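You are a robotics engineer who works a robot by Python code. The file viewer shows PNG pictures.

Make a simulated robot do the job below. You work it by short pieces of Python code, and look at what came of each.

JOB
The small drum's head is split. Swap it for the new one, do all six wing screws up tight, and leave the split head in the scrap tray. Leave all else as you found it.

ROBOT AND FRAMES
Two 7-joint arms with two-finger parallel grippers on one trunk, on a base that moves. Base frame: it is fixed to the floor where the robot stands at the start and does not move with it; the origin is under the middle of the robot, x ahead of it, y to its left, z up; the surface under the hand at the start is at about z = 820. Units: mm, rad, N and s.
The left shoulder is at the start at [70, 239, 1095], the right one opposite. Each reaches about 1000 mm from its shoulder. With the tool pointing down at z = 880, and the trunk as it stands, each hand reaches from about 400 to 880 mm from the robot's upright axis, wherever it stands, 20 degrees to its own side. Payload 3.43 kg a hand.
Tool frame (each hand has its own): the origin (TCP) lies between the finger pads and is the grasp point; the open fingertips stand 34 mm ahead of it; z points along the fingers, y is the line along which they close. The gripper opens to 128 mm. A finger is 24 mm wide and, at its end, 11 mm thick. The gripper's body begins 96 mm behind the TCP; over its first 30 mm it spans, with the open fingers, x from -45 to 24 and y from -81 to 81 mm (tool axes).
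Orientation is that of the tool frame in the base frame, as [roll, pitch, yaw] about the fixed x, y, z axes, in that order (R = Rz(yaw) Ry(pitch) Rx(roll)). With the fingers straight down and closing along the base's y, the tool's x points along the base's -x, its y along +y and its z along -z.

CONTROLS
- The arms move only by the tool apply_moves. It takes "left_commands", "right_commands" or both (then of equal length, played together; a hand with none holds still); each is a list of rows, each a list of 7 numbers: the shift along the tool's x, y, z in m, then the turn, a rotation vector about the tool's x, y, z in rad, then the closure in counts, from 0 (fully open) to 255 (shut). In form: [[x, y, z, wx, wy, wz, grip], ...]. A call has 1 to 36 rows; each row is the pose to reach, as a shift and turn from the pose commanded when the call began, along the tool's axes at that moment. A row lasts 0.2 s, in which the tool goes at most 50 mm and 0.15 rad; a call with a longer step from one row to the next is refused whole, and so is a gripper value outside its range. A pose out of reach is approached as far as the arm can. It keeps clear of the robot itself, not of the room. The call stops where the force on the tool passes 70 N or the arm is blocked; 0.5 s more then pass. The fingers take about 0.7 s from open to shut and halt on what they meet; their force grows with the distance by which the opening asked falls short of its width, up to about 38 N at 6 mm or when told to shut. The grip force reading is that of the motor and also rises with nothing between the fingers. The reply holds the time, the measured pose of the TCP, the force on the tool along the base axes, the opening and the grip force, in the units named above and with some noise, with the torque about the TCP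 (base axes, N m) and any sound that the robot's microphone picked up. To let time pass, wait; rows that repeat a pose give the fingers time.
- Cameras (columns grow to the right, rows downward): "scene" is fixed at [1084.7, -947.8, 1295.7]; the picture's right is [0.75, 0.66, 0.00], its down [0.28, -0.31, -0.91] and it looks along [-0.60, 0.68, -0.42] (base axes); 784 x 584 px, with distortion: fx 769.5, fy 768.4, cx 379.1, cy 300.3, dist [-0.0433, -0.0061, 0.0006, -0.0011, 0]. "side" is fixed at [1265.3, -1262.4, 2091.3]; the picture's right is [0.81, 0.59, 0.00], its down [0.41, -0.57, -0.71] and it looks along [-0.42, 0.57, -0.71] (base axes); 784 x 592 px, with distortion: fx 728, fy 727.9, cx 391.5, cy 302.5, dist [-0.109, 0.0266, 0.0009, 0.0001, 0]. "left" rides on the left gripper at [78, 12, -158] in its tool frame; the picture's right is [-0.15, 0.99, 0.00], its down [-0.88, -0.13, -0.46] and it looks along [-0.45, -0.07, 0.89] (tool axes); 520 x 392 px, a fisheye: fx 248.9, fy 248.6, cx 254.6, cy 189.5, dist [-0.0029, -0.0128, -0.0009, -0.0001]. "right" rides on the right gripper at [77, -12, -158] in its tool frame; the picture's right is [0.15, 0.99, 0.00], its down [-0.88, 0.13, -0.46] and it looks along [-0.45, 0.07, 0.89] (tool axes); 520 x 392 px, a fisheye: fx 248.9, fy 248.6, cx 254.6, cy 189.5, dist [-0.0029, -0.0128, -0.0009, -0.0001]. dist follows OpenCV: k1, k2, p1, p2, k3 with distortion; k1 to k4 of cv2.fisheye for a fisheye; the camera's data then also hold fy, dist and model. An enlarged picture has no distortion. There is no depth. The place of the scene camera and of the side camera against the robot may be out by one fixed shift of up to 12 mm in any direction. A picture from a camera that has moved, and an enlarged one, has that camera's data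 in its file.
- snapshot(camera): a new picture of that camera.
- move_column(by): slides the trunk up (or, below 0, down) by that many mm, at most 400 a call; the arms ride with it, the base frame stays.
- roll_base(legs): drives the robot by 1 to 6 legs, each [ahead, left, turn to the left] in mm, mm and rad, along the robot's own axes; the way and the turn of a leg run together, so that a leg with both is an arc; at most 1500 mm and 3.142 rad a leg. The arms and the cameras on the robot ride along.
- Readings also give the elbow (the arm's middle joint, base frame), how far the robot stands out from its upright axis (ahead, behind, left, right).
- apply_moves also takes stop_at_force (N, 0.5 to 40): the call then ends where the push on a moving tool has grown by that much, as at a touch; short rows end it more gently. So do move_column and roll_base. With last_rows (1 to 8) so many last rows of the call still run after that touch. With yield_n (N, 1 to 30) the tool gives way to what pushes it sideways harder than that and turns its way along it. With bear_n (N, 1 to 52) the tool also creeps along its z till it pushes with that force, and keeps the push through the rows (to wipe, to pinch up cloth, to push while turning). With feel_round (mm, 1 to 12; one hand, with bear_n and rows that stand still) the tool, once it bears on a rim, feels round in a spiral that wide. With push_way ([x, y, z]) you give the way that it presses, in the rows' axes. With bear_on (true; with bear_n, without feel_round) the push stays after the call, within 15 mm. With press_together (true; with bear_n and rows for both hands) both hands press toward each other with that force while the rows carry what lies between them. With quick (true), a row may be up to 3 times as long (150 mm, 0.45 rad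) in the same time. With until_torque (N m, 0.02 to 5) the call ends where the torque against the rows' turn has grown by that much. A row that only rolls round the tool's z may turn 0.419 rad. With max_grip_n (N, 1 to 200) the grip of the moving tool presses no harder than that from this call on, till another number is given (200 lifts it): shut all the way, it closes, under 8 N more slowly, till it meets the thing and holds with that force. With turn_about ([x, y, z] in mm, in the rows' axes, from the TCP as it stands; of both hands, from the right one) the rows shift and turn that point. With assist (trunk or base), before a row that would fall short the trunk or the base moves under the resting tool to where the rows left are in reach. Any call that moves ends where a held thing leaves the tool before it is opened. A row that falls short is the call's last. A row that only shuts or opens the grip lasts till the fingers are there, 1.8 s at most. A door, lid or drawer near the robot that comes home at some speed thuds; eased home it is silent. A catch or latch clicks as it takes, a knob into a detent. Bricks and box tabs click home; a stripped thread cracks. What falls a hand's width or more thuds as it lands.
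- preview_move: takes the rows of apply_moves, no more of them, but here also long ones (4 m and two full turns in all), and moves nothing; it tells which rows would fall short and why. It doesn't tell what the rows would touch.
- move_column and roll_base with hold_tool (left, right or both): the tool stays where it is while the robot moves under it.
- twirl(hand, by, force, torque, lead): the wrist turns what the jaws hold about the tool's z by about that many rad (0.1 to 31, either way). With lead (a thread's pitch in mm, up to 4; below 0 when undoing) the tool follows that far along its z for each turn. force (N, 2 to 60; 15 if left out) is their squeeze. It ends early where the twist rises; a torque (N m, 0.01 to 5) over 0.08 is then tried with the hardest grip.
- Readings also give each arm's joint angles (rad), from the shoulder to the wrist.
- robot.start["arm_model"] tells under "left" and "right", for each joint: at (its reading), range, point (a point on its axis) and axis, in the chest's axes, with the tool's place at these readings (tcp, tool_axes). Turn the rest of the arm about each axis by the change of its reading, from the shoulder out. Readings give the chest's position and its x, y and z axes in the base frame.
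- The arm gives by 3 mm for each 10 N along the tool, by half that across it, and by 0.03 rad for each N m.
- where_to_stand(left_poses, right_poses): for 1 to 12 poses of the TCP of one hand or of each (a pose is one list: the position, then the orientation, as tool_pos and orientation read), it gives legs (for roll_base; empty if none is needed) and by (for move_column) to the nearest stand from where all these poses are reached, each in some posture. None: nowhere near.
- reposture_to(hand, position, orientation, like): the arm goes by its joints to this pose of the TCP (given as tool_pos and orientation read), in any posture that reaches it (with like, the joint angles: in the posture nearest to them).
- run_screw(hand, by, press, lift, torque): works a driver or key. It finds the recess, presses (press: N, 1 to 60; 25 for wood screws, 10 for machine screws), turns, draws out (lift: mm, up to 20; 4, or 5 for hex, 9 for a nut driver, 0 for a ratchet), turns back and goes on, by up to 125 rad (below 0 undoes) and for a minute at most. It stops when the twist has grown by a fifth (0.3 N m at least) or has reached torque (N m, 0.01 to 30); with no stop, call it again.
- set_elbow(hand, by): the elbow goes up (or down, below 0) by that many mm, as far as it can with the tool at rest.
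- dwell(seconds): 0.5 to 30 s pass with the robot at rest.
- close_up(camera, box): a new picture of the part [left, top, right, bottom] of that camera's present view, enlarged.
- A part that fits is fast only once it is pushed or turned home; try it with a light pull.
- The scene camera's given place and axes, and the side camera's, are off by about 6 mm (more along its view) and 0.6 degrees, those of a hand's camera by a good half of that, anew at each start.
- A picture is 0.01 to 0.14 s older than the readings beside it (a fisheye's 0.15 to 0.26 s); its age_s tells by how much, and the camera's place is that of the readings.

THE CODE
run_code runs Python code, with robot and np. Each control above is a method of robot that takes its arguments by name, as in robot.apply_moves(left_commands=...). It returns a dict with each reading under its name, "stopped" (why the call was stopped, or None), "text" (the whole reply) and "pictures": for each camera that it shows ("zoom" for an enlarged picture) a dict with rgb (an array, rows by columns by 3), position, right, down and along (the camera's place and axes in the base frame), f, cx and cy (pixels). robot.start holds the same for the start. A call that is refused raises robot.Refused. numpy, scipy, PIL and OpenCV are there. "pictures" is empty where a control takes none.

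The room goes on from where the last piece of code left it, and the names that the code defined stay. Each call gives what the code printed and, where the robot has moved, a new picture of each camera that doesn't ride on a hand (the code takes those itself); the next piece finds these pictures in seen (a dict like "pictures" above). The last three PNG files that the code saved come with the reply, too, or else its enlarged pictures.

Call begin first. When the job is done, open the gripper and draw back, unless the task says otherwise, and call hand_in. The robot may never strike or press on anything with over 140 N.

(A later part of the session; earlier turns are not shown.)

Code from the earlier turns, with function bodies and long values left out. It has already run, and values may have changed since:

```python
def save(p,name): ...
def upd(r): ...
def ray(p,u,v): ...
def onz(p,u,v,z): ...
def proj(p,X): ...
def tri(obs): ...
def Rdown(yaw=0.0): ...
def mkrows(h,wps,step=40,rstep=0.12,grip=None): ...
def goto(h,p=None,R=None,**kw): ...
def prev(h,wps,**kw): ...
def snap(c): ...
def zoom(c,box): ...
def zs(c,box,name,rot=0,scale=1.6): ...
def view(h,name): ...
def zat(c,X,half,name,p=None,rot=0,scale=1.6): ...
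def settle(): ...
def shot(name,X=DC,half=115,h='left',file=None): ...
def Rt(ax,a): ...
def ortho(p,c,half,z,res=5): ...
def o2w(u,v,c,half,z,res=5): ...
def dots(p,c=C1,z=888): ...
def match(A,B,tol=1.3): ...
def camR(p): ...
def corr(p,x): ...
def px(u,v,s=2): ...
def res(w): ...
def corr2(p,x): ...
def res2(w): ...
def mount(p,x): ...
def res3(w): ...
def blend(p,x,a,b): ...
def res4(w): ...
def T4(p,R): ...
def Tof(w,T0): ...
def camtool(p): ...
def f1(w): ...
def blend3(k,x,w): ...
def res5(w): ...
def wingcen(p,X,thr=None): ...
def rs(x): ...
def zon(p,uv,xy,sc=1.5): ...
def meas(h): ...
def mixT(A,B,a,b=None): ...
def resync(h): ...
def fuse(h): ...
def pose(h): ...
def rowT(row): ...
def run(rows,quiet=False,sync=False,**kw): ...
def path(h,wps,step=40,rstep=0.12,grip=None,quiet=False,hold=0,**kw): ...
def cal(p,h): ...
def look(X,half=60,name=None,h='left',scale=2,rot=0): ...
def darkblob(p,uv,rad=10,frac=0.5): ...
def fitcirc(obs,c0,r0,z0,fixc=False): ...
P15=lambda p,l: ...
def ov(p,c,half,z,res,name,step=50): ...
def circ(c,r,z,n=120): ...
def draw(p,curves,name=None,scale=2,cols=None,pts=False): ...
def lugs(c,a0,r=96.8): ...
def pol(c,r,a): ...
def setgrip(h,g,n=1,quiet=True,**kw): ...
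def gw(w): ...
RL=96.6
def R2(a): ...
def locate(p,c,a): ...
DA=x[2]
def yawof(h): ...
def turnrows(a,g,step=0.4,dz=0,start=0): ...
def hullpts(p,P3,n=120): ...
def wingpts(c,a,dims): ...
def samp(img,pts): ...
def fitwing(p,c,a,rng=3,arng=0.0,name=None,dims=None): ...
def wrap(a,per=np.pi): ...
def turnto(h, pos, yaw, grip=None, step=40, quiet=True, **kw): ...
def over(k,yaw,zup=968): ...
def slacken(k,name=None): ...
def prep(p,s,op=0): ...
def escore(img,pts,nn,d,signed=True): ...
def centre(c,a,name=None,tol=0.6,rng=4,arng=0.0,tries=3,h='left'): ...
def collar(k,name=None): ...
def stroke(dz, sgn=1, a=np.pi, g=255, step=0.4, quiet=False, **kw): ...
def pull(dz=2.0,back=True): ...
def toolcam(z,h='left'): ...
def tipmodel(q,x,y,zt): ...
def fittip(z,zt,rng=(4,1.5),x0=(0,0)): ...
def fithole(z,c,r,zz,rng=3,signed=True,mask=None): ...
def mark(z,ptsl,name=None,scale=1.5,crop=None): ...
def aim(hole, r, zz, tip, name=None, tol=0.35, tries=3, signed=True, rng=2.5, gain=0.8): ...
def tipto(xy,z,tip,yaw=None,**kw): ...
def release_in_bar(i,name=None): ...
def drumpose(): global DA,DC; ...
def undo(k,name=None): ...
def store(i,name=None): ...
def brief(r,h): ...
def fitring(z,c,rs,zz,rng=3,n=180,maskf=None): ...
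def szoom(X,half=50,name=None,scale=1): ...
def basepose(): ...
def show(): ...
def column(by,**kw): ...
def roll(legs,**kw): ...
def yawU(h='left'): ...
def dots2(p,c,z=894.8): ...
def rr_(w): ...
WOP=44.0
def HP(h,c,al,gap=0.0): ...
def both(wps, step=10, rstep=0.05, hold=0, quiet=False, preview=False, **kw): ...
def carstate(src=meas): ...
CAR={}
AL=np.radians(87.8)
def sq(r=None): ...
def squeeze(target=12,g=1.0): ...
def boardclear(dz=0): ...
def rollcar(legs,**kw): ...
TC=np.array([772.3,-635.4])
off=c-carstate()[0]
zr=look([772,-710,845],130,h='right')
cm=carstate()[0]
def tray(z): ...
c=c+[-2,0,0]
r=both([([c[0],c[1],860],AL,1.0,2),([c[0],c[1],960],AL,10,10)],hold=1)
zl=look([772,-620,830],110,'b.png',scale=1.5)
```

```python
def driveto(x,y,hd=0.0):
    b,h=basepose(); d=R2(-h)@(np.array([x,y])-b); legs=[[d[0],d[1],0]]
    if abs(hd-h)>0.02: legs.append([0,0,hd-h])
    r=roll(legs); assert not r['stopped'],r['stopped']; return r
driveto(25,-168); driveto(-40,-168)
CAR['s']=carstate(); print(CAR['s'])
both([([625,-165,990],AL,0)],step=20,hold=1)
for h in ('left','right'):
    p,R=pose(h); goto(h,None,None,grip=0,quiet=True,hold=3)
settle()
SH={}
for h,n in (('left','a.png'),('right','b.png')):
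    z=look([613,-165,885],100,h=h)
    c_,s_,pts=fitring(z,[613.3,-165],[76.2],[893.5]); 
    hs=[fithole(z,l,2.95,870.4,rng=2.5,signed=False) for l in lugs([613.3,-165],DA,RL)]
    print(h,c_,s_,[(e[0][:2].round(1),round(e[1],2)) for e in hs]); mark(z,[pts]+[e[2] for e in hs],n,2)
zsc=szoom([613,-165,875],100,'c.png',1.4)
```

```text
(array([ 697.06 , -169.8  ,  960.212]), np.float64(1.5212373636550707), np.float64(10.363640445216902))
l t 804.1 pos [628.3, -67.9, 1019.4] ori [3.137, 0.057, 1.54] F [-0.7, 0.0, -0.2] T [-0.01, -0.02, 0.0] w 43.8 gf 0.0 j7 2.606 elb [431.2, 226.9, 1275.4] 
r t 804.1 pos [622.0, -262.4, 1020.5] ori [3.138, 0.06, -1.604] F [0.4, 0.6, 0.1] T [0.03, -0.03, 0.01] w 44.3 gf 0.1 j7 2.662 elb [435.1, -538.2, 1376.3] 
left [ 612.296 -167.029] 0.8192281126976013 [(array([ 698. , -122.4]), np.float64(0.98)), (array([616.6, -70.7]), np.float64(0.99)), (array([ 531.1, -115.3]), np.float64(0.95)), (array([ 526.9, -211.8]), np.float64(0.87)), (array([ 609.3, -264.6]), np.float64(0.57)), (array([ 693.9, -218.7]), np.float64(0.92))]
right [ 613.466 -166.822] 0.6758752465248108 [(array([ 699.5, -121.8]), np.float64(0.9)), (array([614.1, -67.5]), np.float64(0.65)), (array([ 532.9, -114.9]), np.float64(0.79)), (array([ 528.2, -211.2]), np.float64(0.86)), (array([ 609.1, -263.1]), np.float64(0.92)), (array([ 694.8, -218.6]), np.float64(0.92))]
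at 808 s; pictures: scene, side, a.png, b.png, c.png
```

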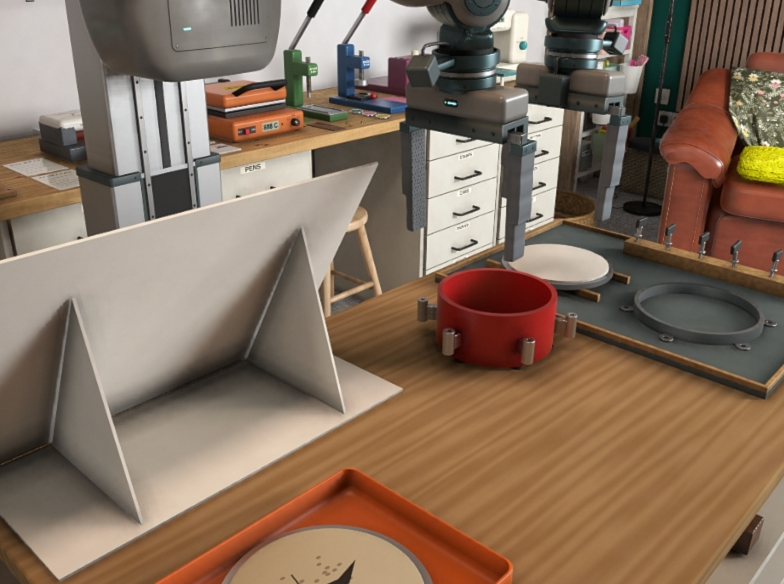

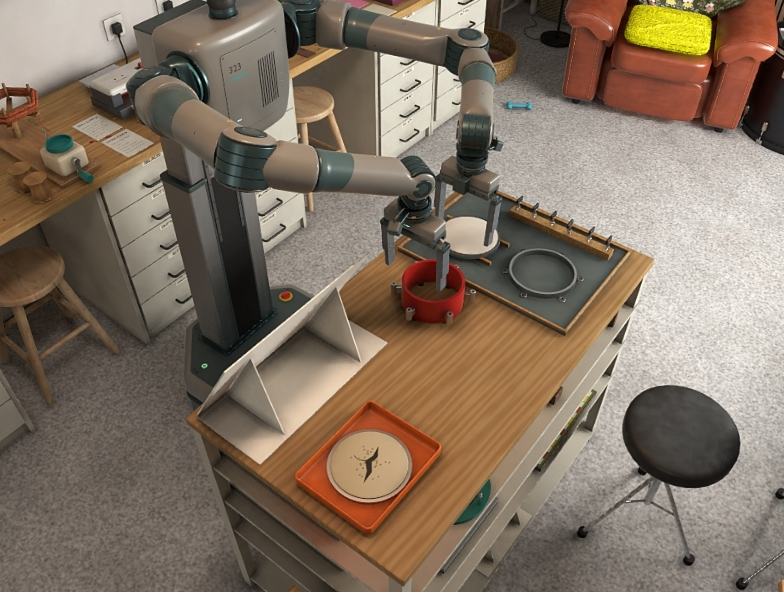

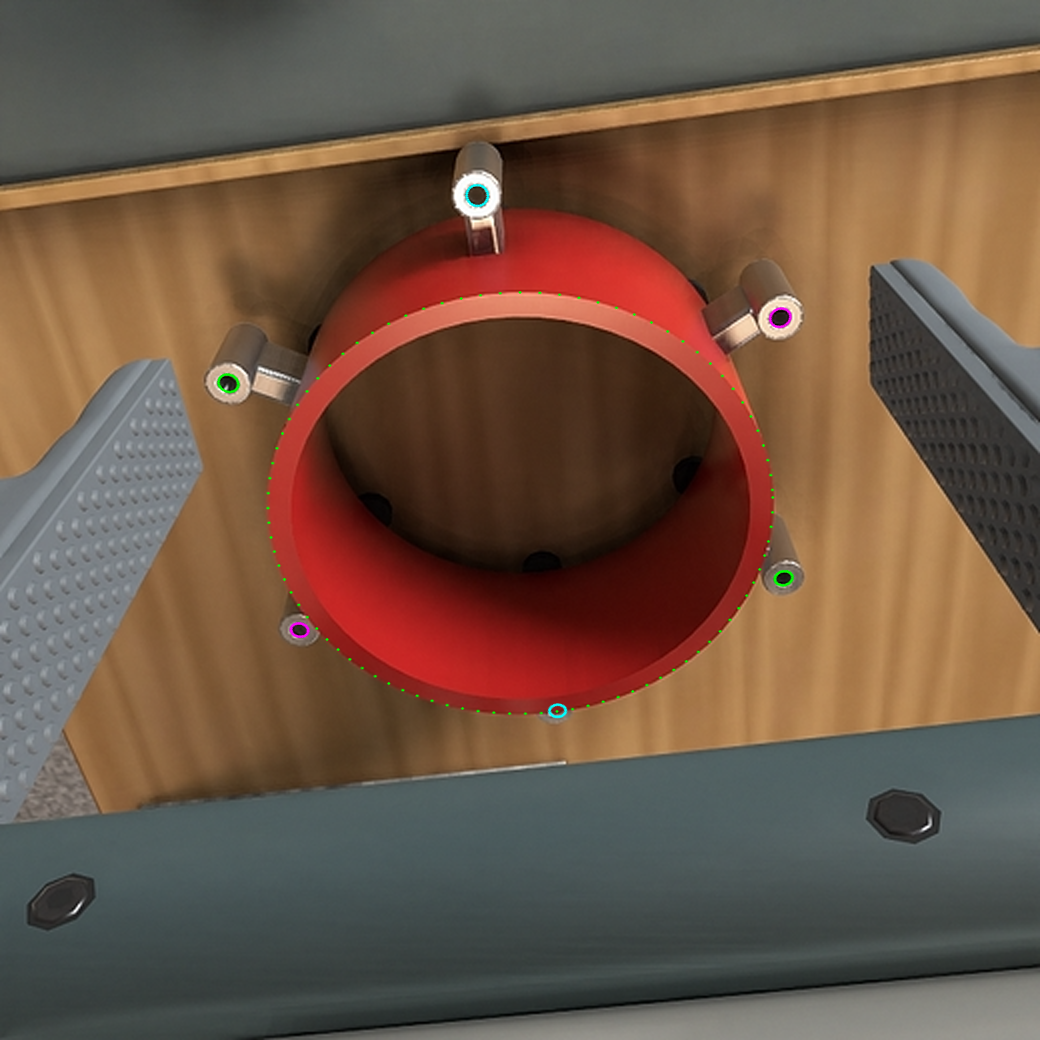

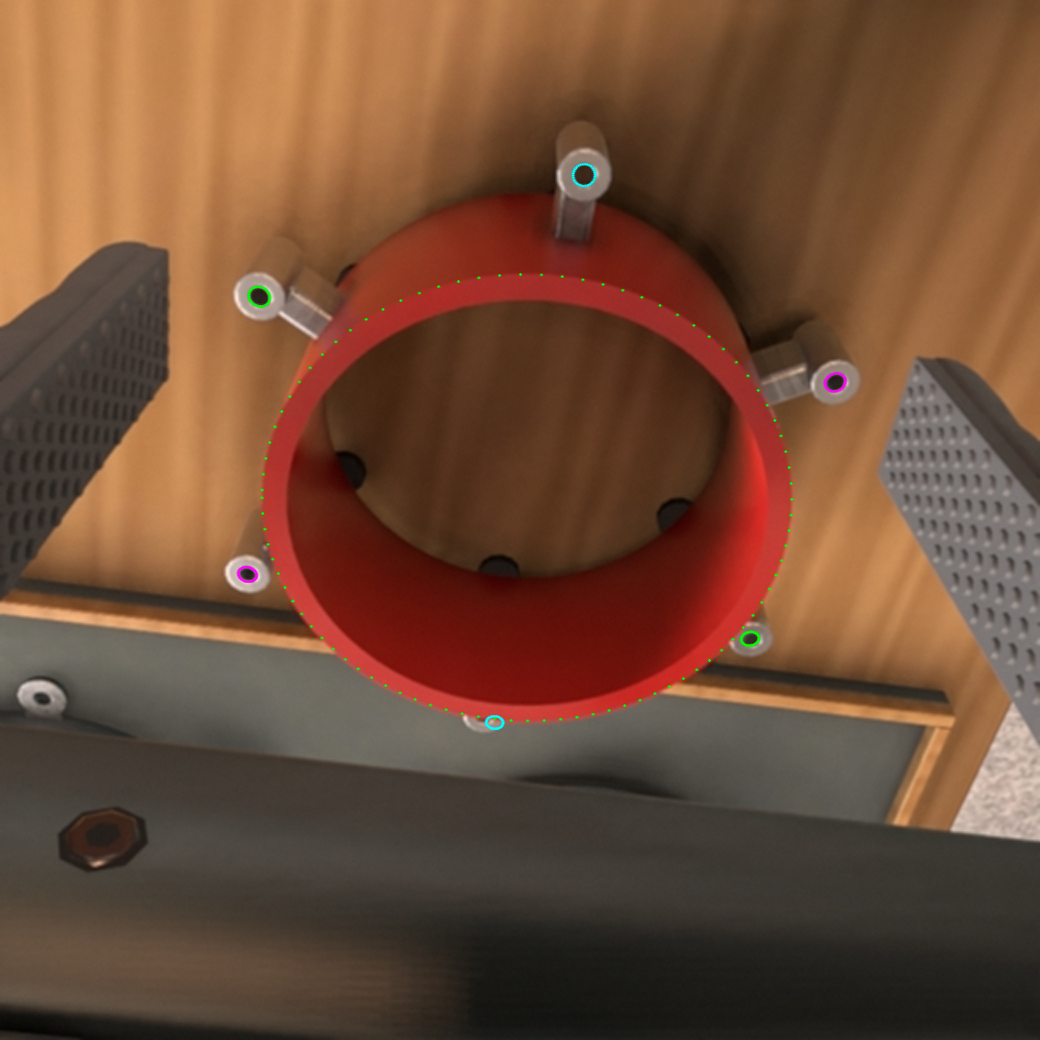

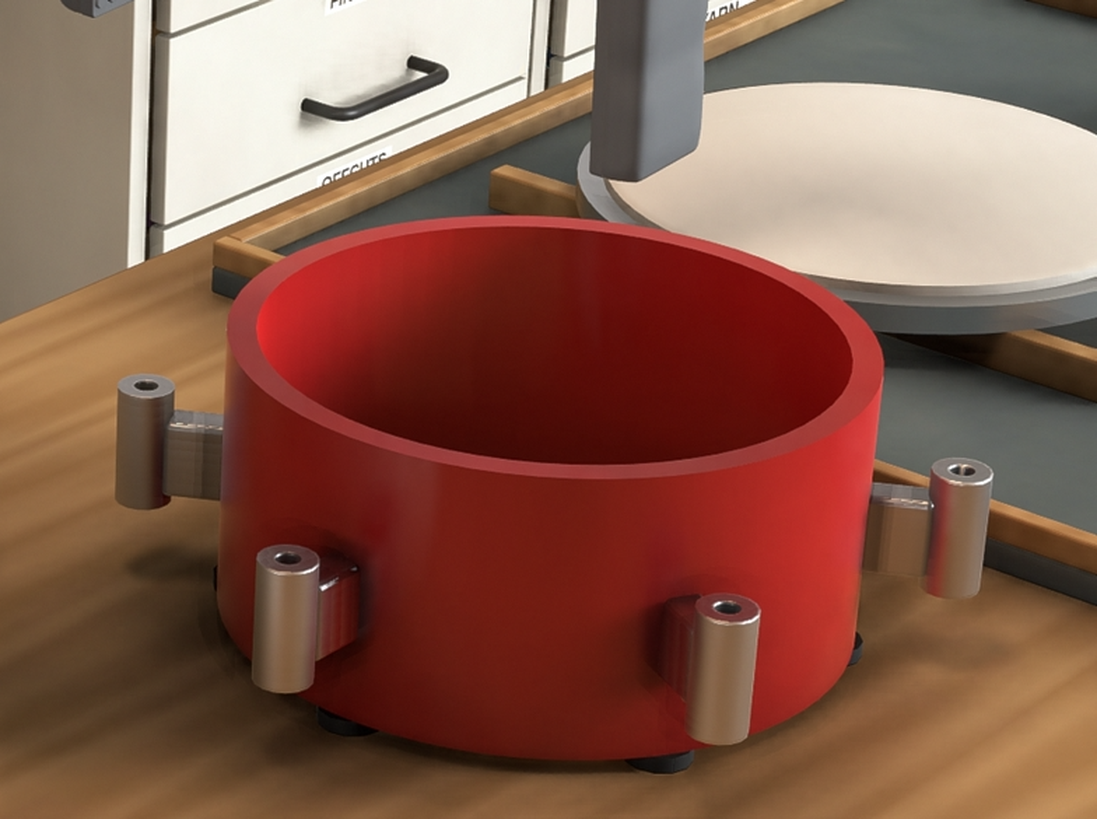

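```python
SHC=np.array([612.9,-166.9]); DA=np.radians(27.58)
SHS=fitring(zsc,SHC,[76.2],[893.5]); print('scene',SHS[:2])
driveto(-55,74)
CAR['s']=carstate(); print(CAR['s'])
both([([570,75,950],AL,0)],step=15,hold=1,quiet=True); settle()
cs=[]
for h,n in (('left','a.png'),('right','b.png')):
    z=look([568,75,845],100,h=h); c_,s_,pts=fitring(z,[568,75.4],[86.5,78.7],[847.5,851.3]); print(h,c_,s_); cs.append(c_); mark(z,[pts],n,1.6)
NH=np.r_[np.mean(cs,0),839.5]
for h in ('left','right'): setgrip(h,gw(WOP),2)
s0=(NH+[0,0,40],AL,8)
for h in ('left','right'): goto(h,*HP(h,*s0),step=12,hold=1)
CAR['s']=s0
both([(NH,AL,8)],step=4,hold=2,stop_at_force=6); print(carstate())
szoom(NH,100,'c.png',1.4)
```

```text
scene (array([ 612.88 , -165.716]), np.float64(0.727923572063446))
(array([608.353,  80.256, 990.505]), np.float64(1.5264534961463851), np.float64(-0.16055915237694762))
left [567.852  75.217] 0.6166961789131165
right [568.206  77.207] 0.615468442440033
l t 815.7 pos [573.1, 181.1, 908.8] ori [-3.141, 0.058, 1.529] F [0.1, 0.3, 1.5] T [0.01, -0.01, 0.02] w 44.3 gf 0.1 j7 2.66 elb [399.5, 480.2, 1212.7] 
r t 817.6 pos [565.3, -30.0, 908.8] ori [3.139, 0.058, -1.614] F [-0.4, -0.8, -0.1] T [-0.01, -0.01, 0.01] w 43.6 gf 0.1 j7 2.796 elb [419.1, -301.5, 1316.3] 
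l t 820.2 pos [572.5, 181.0, 868.8] ori [-3.141, 0.059, 1.528] F [0.08, -0.25, 0.32] T [0.0, 0.01, 0.03] w 44.3 gf 0.1 j7 2.642 elb [399.3, 474.9, 1193.1] 
r t 820.2 pos [563.4, -30.5, 868.3] ori [3.139, 0.058, -1.613] F [0.28, 0.04, 0.32] T [0.0, 0.0, 0.01] w 43.6 gf 0.1 j7 2.796 elb [425.1, -293.6, 1292.5] 
(array([567.896,  75.237, 838.305]), np.float64(1.5273853073649293), np.float64(8.400760447296506))
at 820 s; pictures: scene, side, a.png, b.png, c.png
```

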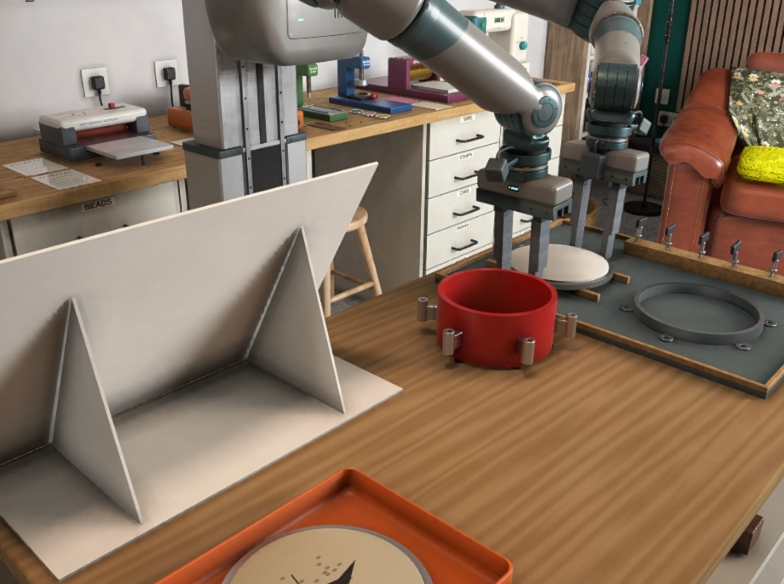

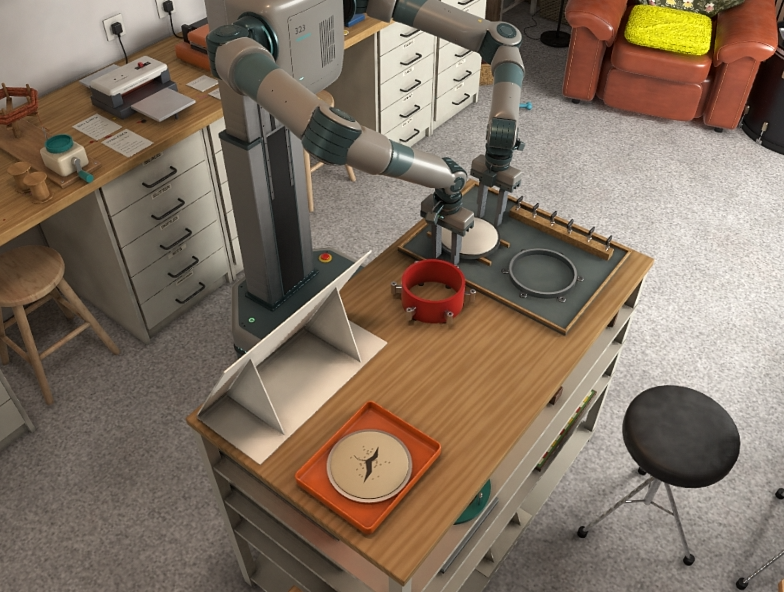

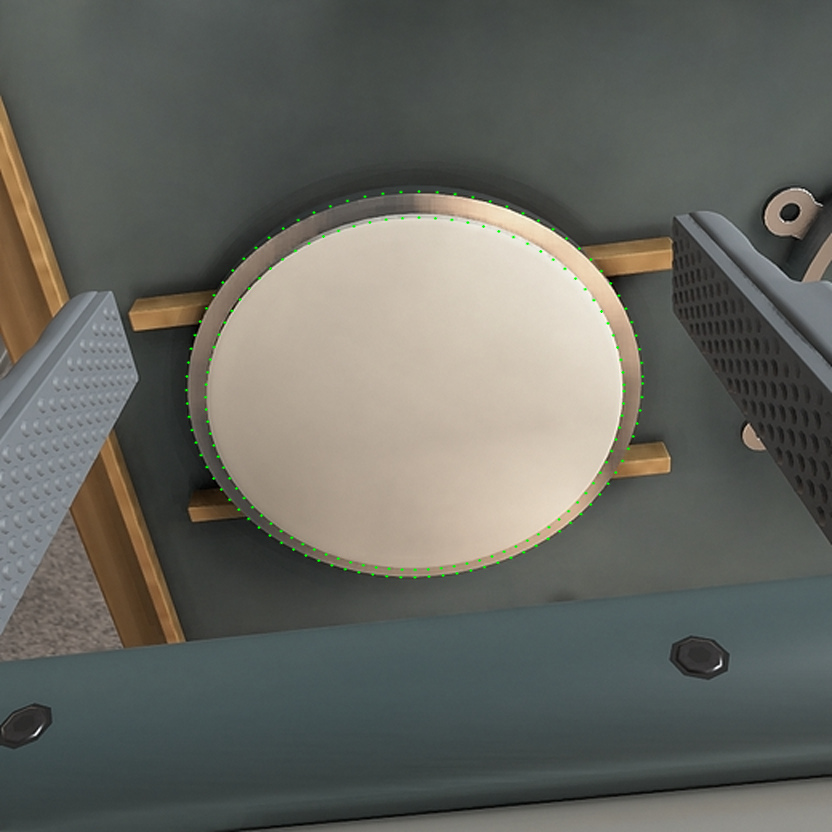

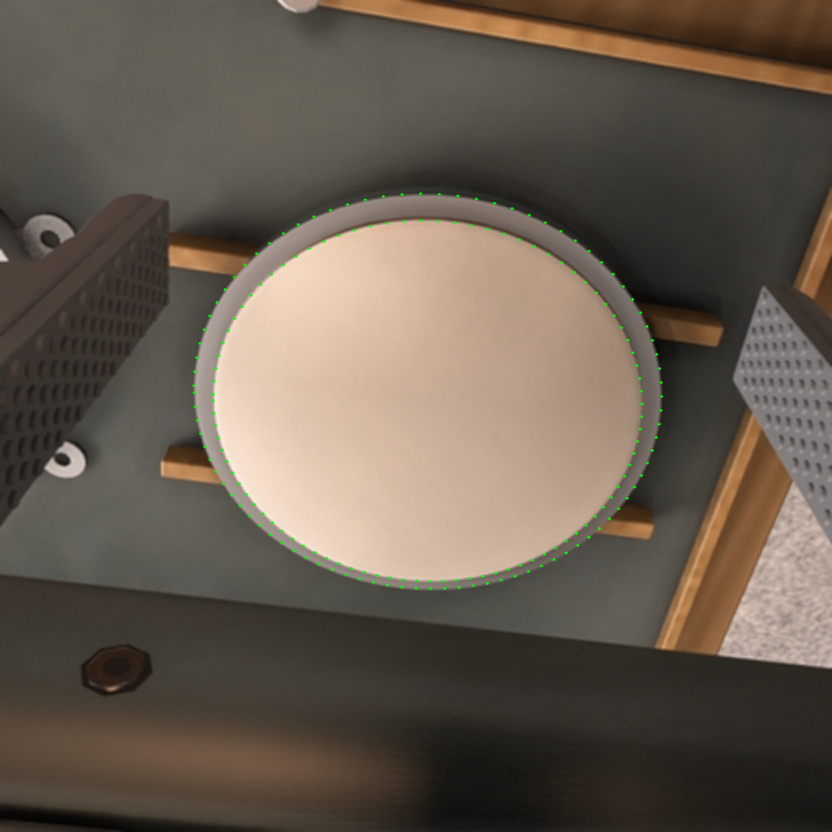

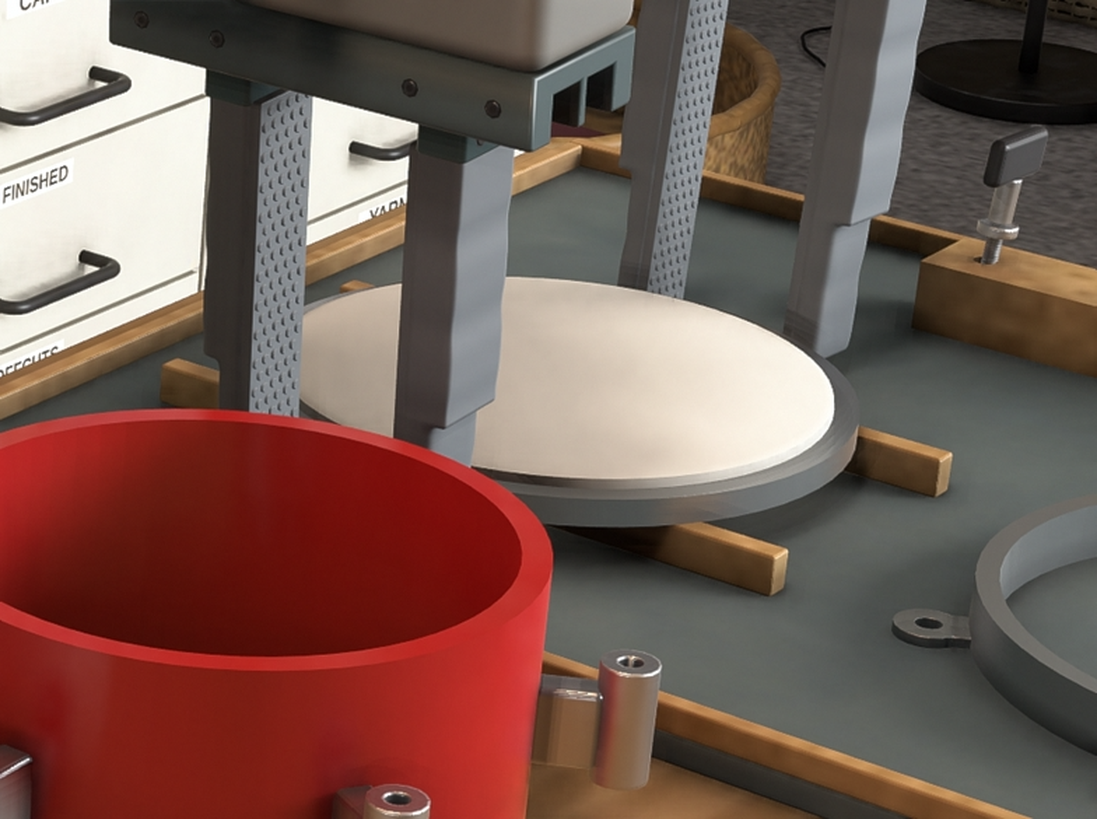

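```python
both([(NH,AL,0)],step=1.5,quiet=True)
squeeze(11.5,-2)
c,a,g=CAR['s']
r=both([(c+[0,0,8],AL,g,1)],hold=3,quiet=True); f,net=sq(r); assert f>8
r=both([([c[0],c[1],915],AL,g,4)],hold=3,quiet=True); f,net=sq(r); assert f>8
r=both([([613,c[1],915],AL,g,4)],hold=3,quiet=True); f,net=sq(r)
szoom([613,75,900],110,'a.png',1.3)
```

```text
gap -2.0 z 839.5 L [ 0.01  0.12 -0.24] R [ 0.28 -0.61  0.42] w 44.3 43.6 meas [568.9  75.6 838.5] -1.3
   gap -3.0 z 839.5 L [0.33 2.17 0.16] R [-0.33 -2.76  0.49] w 44.2 43.9 meas [567.5  75.8 838.4] -1.7
   gap -4.0 z 839.5 L [-0.07  3.48  0.91] R [-0.05 -3.44  0.65] w 44.2 43.9 meas [567.3  75.9 838.4] -1.8
   gap -5.0 z 839.5 L [0.53 5.69 0.5 ] R [-0.79 -5.87  1.14] w 44.2 43.9 meas [567.3  75.7 837.9] -2.0
   gap -6.0 z 839.5 L [0.95 8.58 1.04] R [-0.77 -8.24  1.71] w 44.2 43.9 meas [568.2  76.4 838.2] -2.8
   gap -7.0 z 839.5 L [-0.23 10.72  1.37] R [ -0.74 -10.7    1.15] w 44.2 44.0 meas [568.4  76.  838.9] -3.5
   gap -8.0 z 839.5 L [ 1.54 12.63  1.45] R [ -0.98 -12.71   2.41] w 44.2 44.0 meas [568.5  75.9 839. ] -3.5
   gap -8.0 z 847.5 L [-0.15 13.66 -0.35] R [ -0.04 -13.47  -0.19] w 44.1 44.0 meas [568.8  74.8 845.8] -1.9
   gap -8.0 z 915.0 L [ 0.52 13.28  0.05] R [ -0.11 -13.45  -0.02] w 44.2 43.6 meas [568.3  76.  912.6] -3.0
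   gap -8.0 z 915.0 L [ 0.07 11.72 -0.48] R [  0.2  -11.98   0.14] w 44.2 43.6 meas [612.5  75.8 913.6] -3.2
at 838 s; pictures: scene, side, a.png
```

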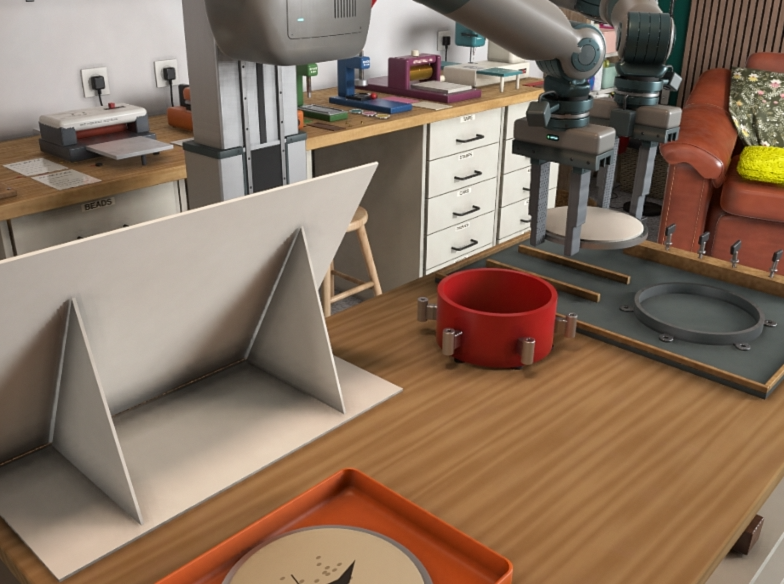

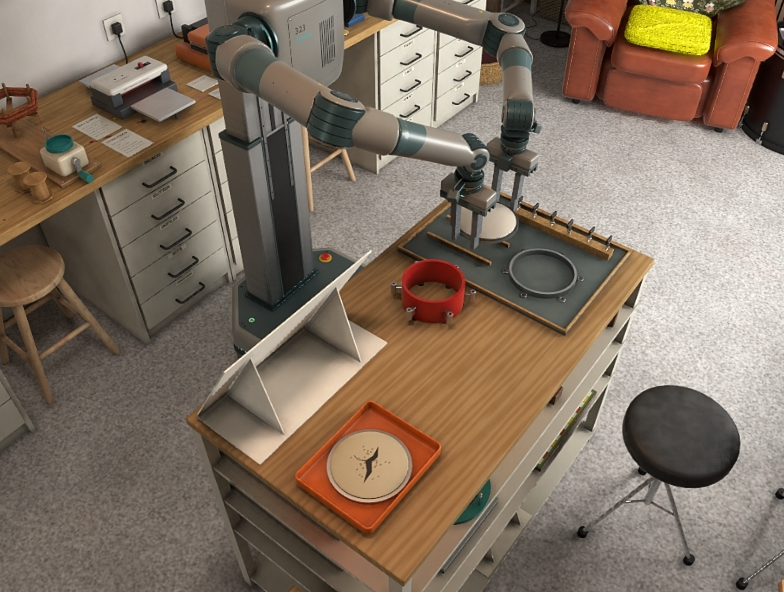

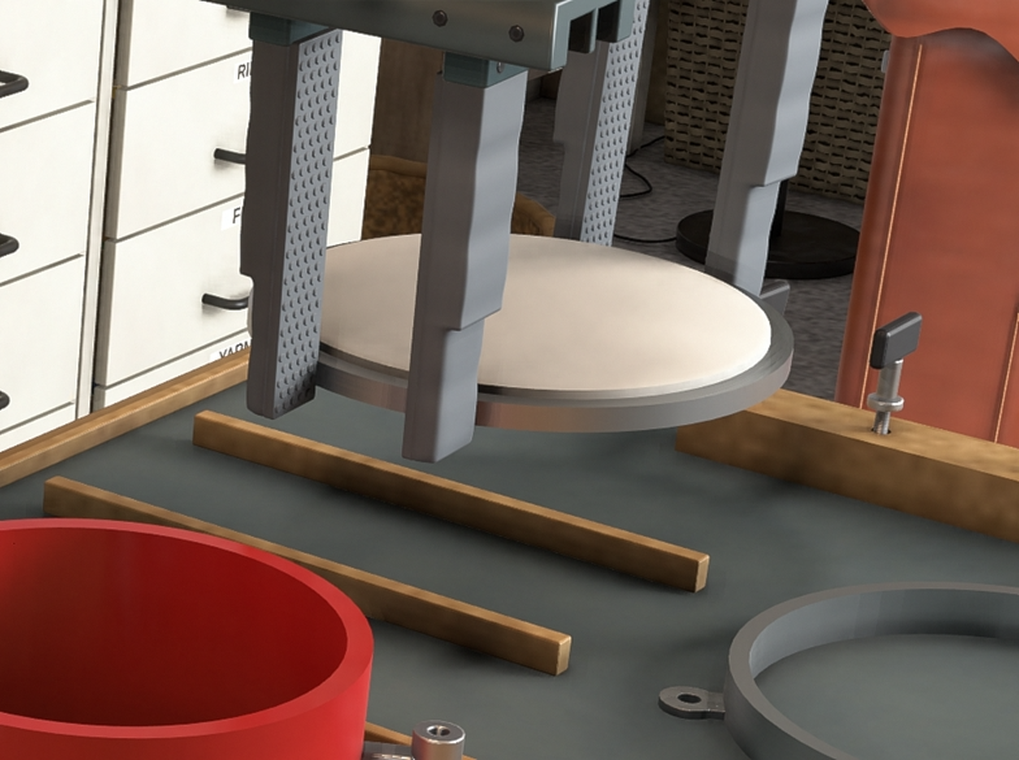

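```python
cm=carstate()[0]
rollcar([[0,SHC[1]-cm[1],0]])
c,a,g=CAR['s']; cm=carstate()[0]; d=SHC-cm[:2]; print(d)
r=both([([c[0]+d[0],c[1]+d[1],c[2]],a,g,2),([c[0]+d[0],c[1]+d[1],c[2]+898-cm[2]-1],a,g,2)],hold=3,quiet=True); sq(r); boardclear()
def headcheck():
    cm=carstate()[0]; resync('left'); resync('right'); zb=cm[2]+1.0
    z=szoom([613,-166,890],100); c_,s_,pts=fitring(z,cm[:2],[86.5,86.5,78.7],[zb,zb+8,zb+12]); print('scene',c_,s_,'vs shell',SHS[0]); mark(z,[pts],'a.png',1.4)
    for h,n,k in (('left','b.png',1),('right','c.png',4)):
        l=lugs(SHC,DA,96.7)[k]; z=look([*(l+(SHC-l)*0.15),885],45,h=h)
        lh,s2,p2=fithole(z,l,2.95,870.4,rng=2.5,signed=False)
        cc=SHC+lh[:2]-l
        draw(z,[circ(cc,86.5,zb+8,240),circ(cc,86.5,zb,240),circ(cc,78.7,zb+12,240),circ(lh,2.95,870.4,20)],n,1.6,pts=True); print(h,lh,s2)
headcheck()
```

```text
stop None
   gap -8.0 z 914.2 L [ 0.35 11.85 -0.25] R [ -0.31 -12.61  -0.18] w 44.2 44.3 meas [ 612.2 -164.6  913. ] -2.4
[ 0.652 -2.287]
   gap -8.0 z 898.2 L [ 0.12 12.98 -0.18] R [  0.4  -12.77  -0.15] w 44.2 44.3 meas [ 613.1 -166.2  895.9] -2.2
   left S [  16.   74. 1311.] E [ 411.  204. 1224.] W [ 618.  -62. 1164.] axis to top edge 90.0
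   right S [  17. -405. 1311.] E [ 428. -517. 1316.] W [ 609. -271. 1161.] axis to top edge 91.0
scene [ 612.004 -164.841] 0.30695727467536926 vs shell [ 612.88  -165.716]
left [617.967 -69.862 870.4  ] 0.8440269231796265
right [ 607.731 -262.639  870.4  ] 0.8260782957077026
at 850 s; pictures: scene, side, a.png, b.png, c.png
```

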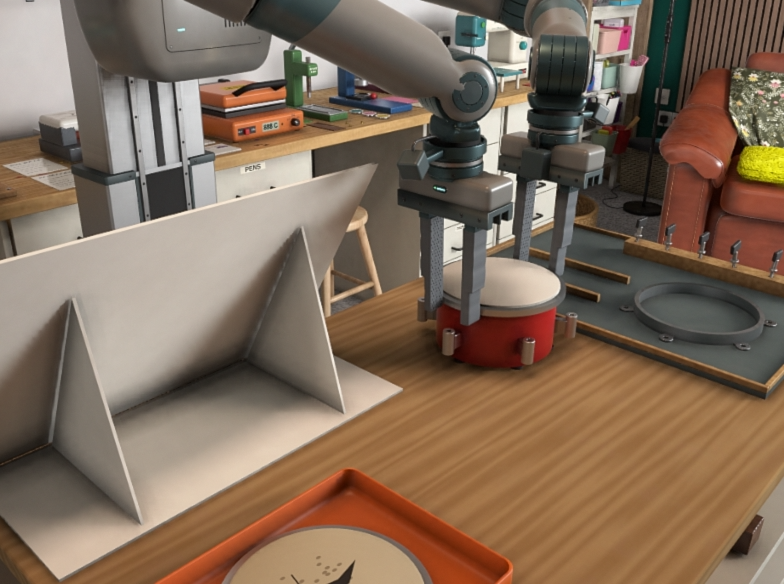

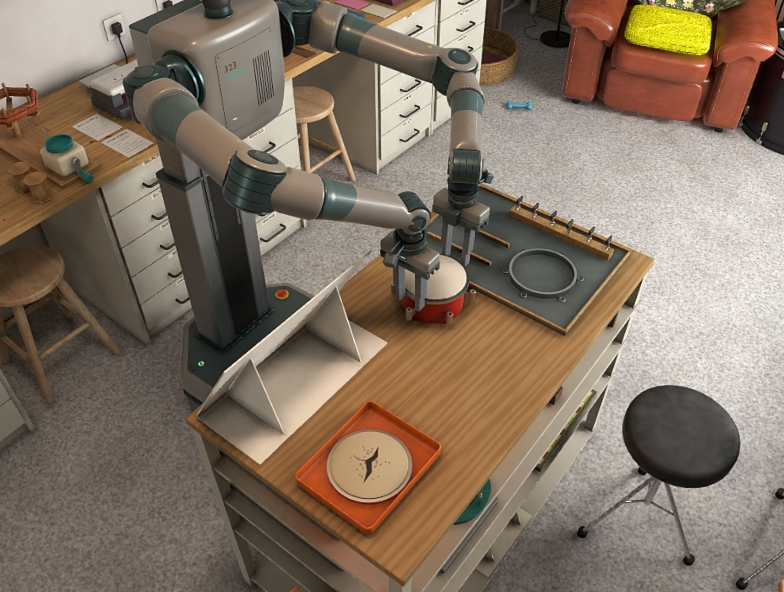

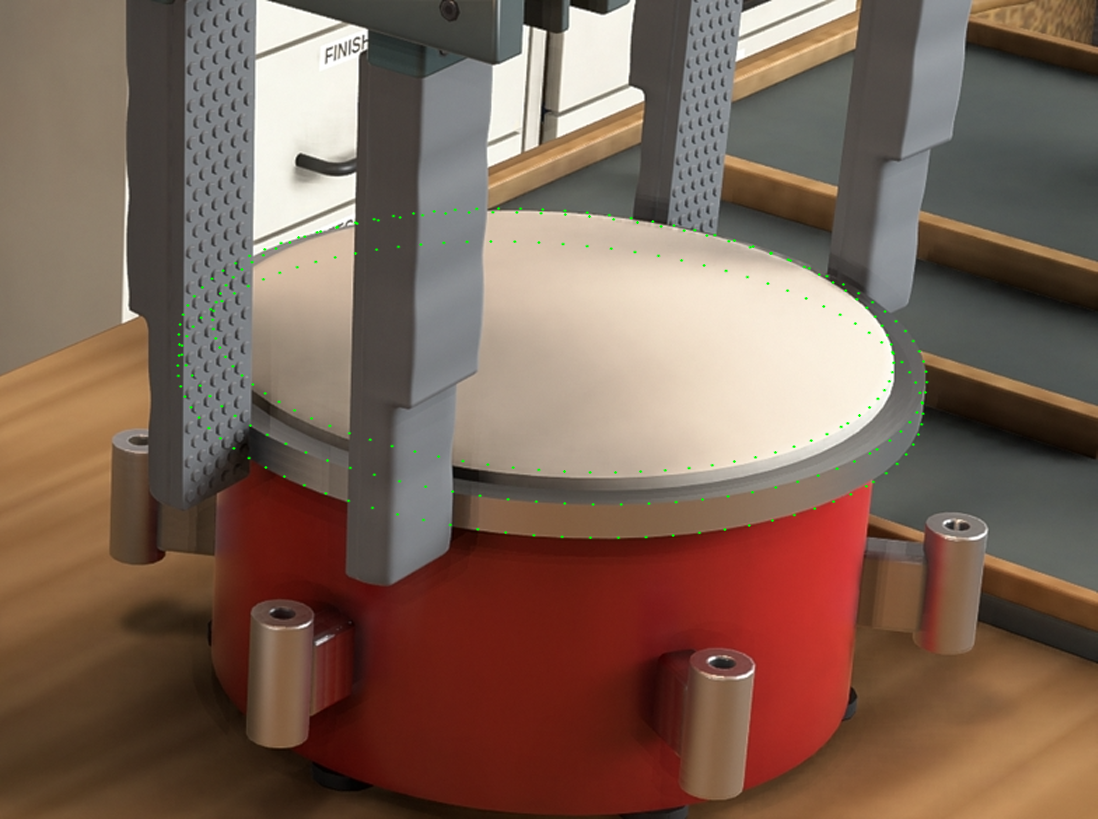

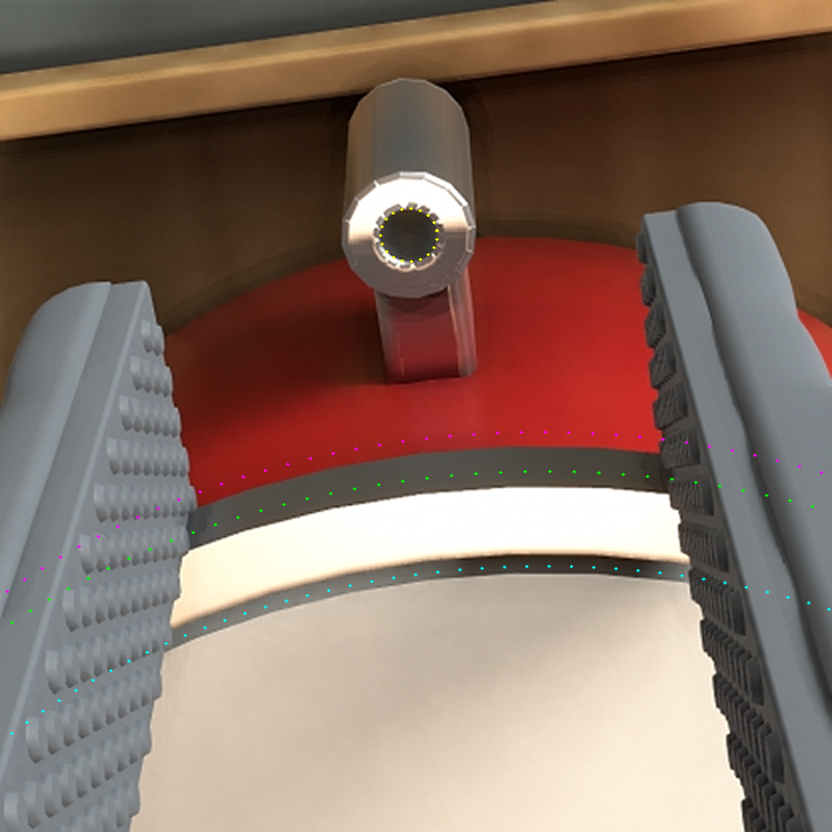

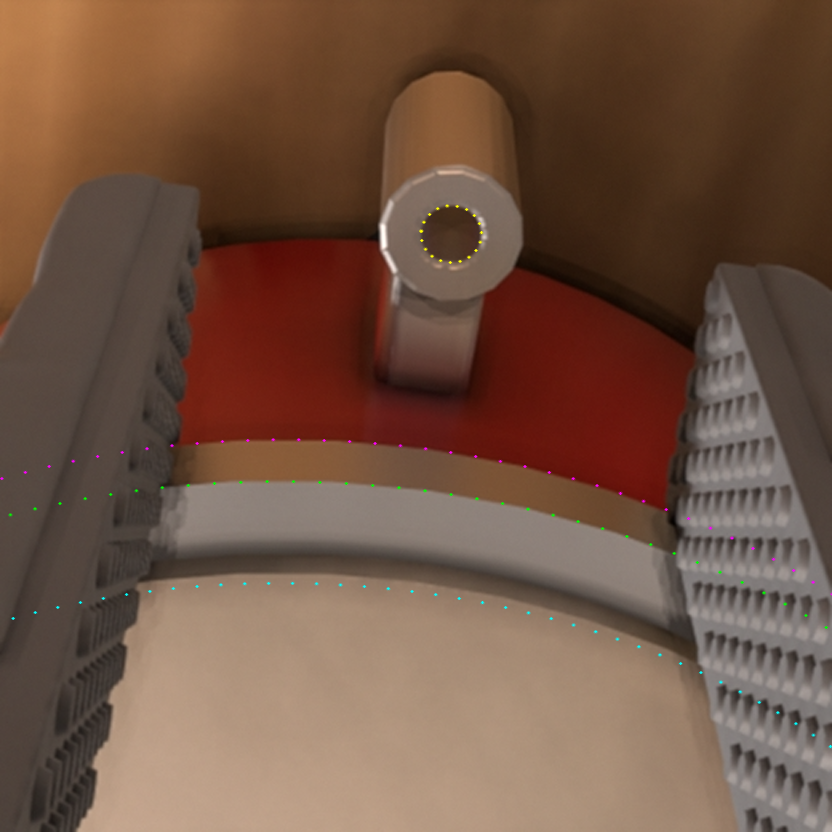

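```python
c,a,g=CAR['s']; c=c+[-0.3,0.6,0]; z0=c[2]-carstate()[0][2]
for zt in (893,890,887,884,882.5,881.5,880.5,879.5):
    r=both([([c[0],c[1],zt+z0],a,g,1)],hold=3,quiet=True); f,net=sq(r)
    if net[2]>2.5: break
headcheck()
```

```text
gap -8.0 z 895.3 L [-0.4  13.02 -0.42] R [ -0.03 -12.7   -0.28] w 44.2 44.3 meas [ 613.1 -166.6  894.6] -2.5
   gap -8.0 z 892.3 L [-0.37 11.77 -0.13] R [  0.   -11.72  -0.53] w 44.5 44.3 meas [ 613.3 -166.3  891.8] -2.9
   gap -8.0 z 889.3 L [ 0.13 12.1  -0.37] R [ -0.05 -12.11  -0.19] w 44.5 44.3 meas [ 613.7 -165.7  889.4] -2.2
   gap -8.0 z 886.3 L [ 0.32 11.08 -0.35] R [ -0.58 -11.28  -0.35] w 44.3 43.9 meas [ 613.  -166.7  885.8] -2.8
   gap -8.0 z 884.8 L [-0.11 11.   -0.16] R [ -0.4  -11.03   0.04] w 44.6 43.9 meas [ 612.7 -167.1  883. ] -2.6
   gap -8.0 z 883.8 L [-0.18 11.09 -0.17] R [  0.18 -11.32  -0.52] w 44.6 43.9 meas [ 613.2 -166.2  883.2] -2.3
   gap -8.0 z 882.8 L [-0.19 11.05 -0.39] R [  0.17 -11.48  -0.22] w 44.6 43.9 meas [ 613.1 -167.2  881.8] -1.7
   gap -8.0 z 881.8 L [ 0.18 11.33  0.88] R [  0.17 -11.75   0.29] w 44.6 43.9 meas [ 613.  -166.9  881.7] -2.1
scene [ 612.324 -166.09 ] 0.29008325934410095 vs shell [ 612.88  -165.716]
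left [617.549 -70.64  870.4  ] 0.8305101990699768
right [ 607.83  -263.012  870.4  ] 0.8297033905982971
at 859 s; pictures: scene, side, a.png, b.png, c.png
```

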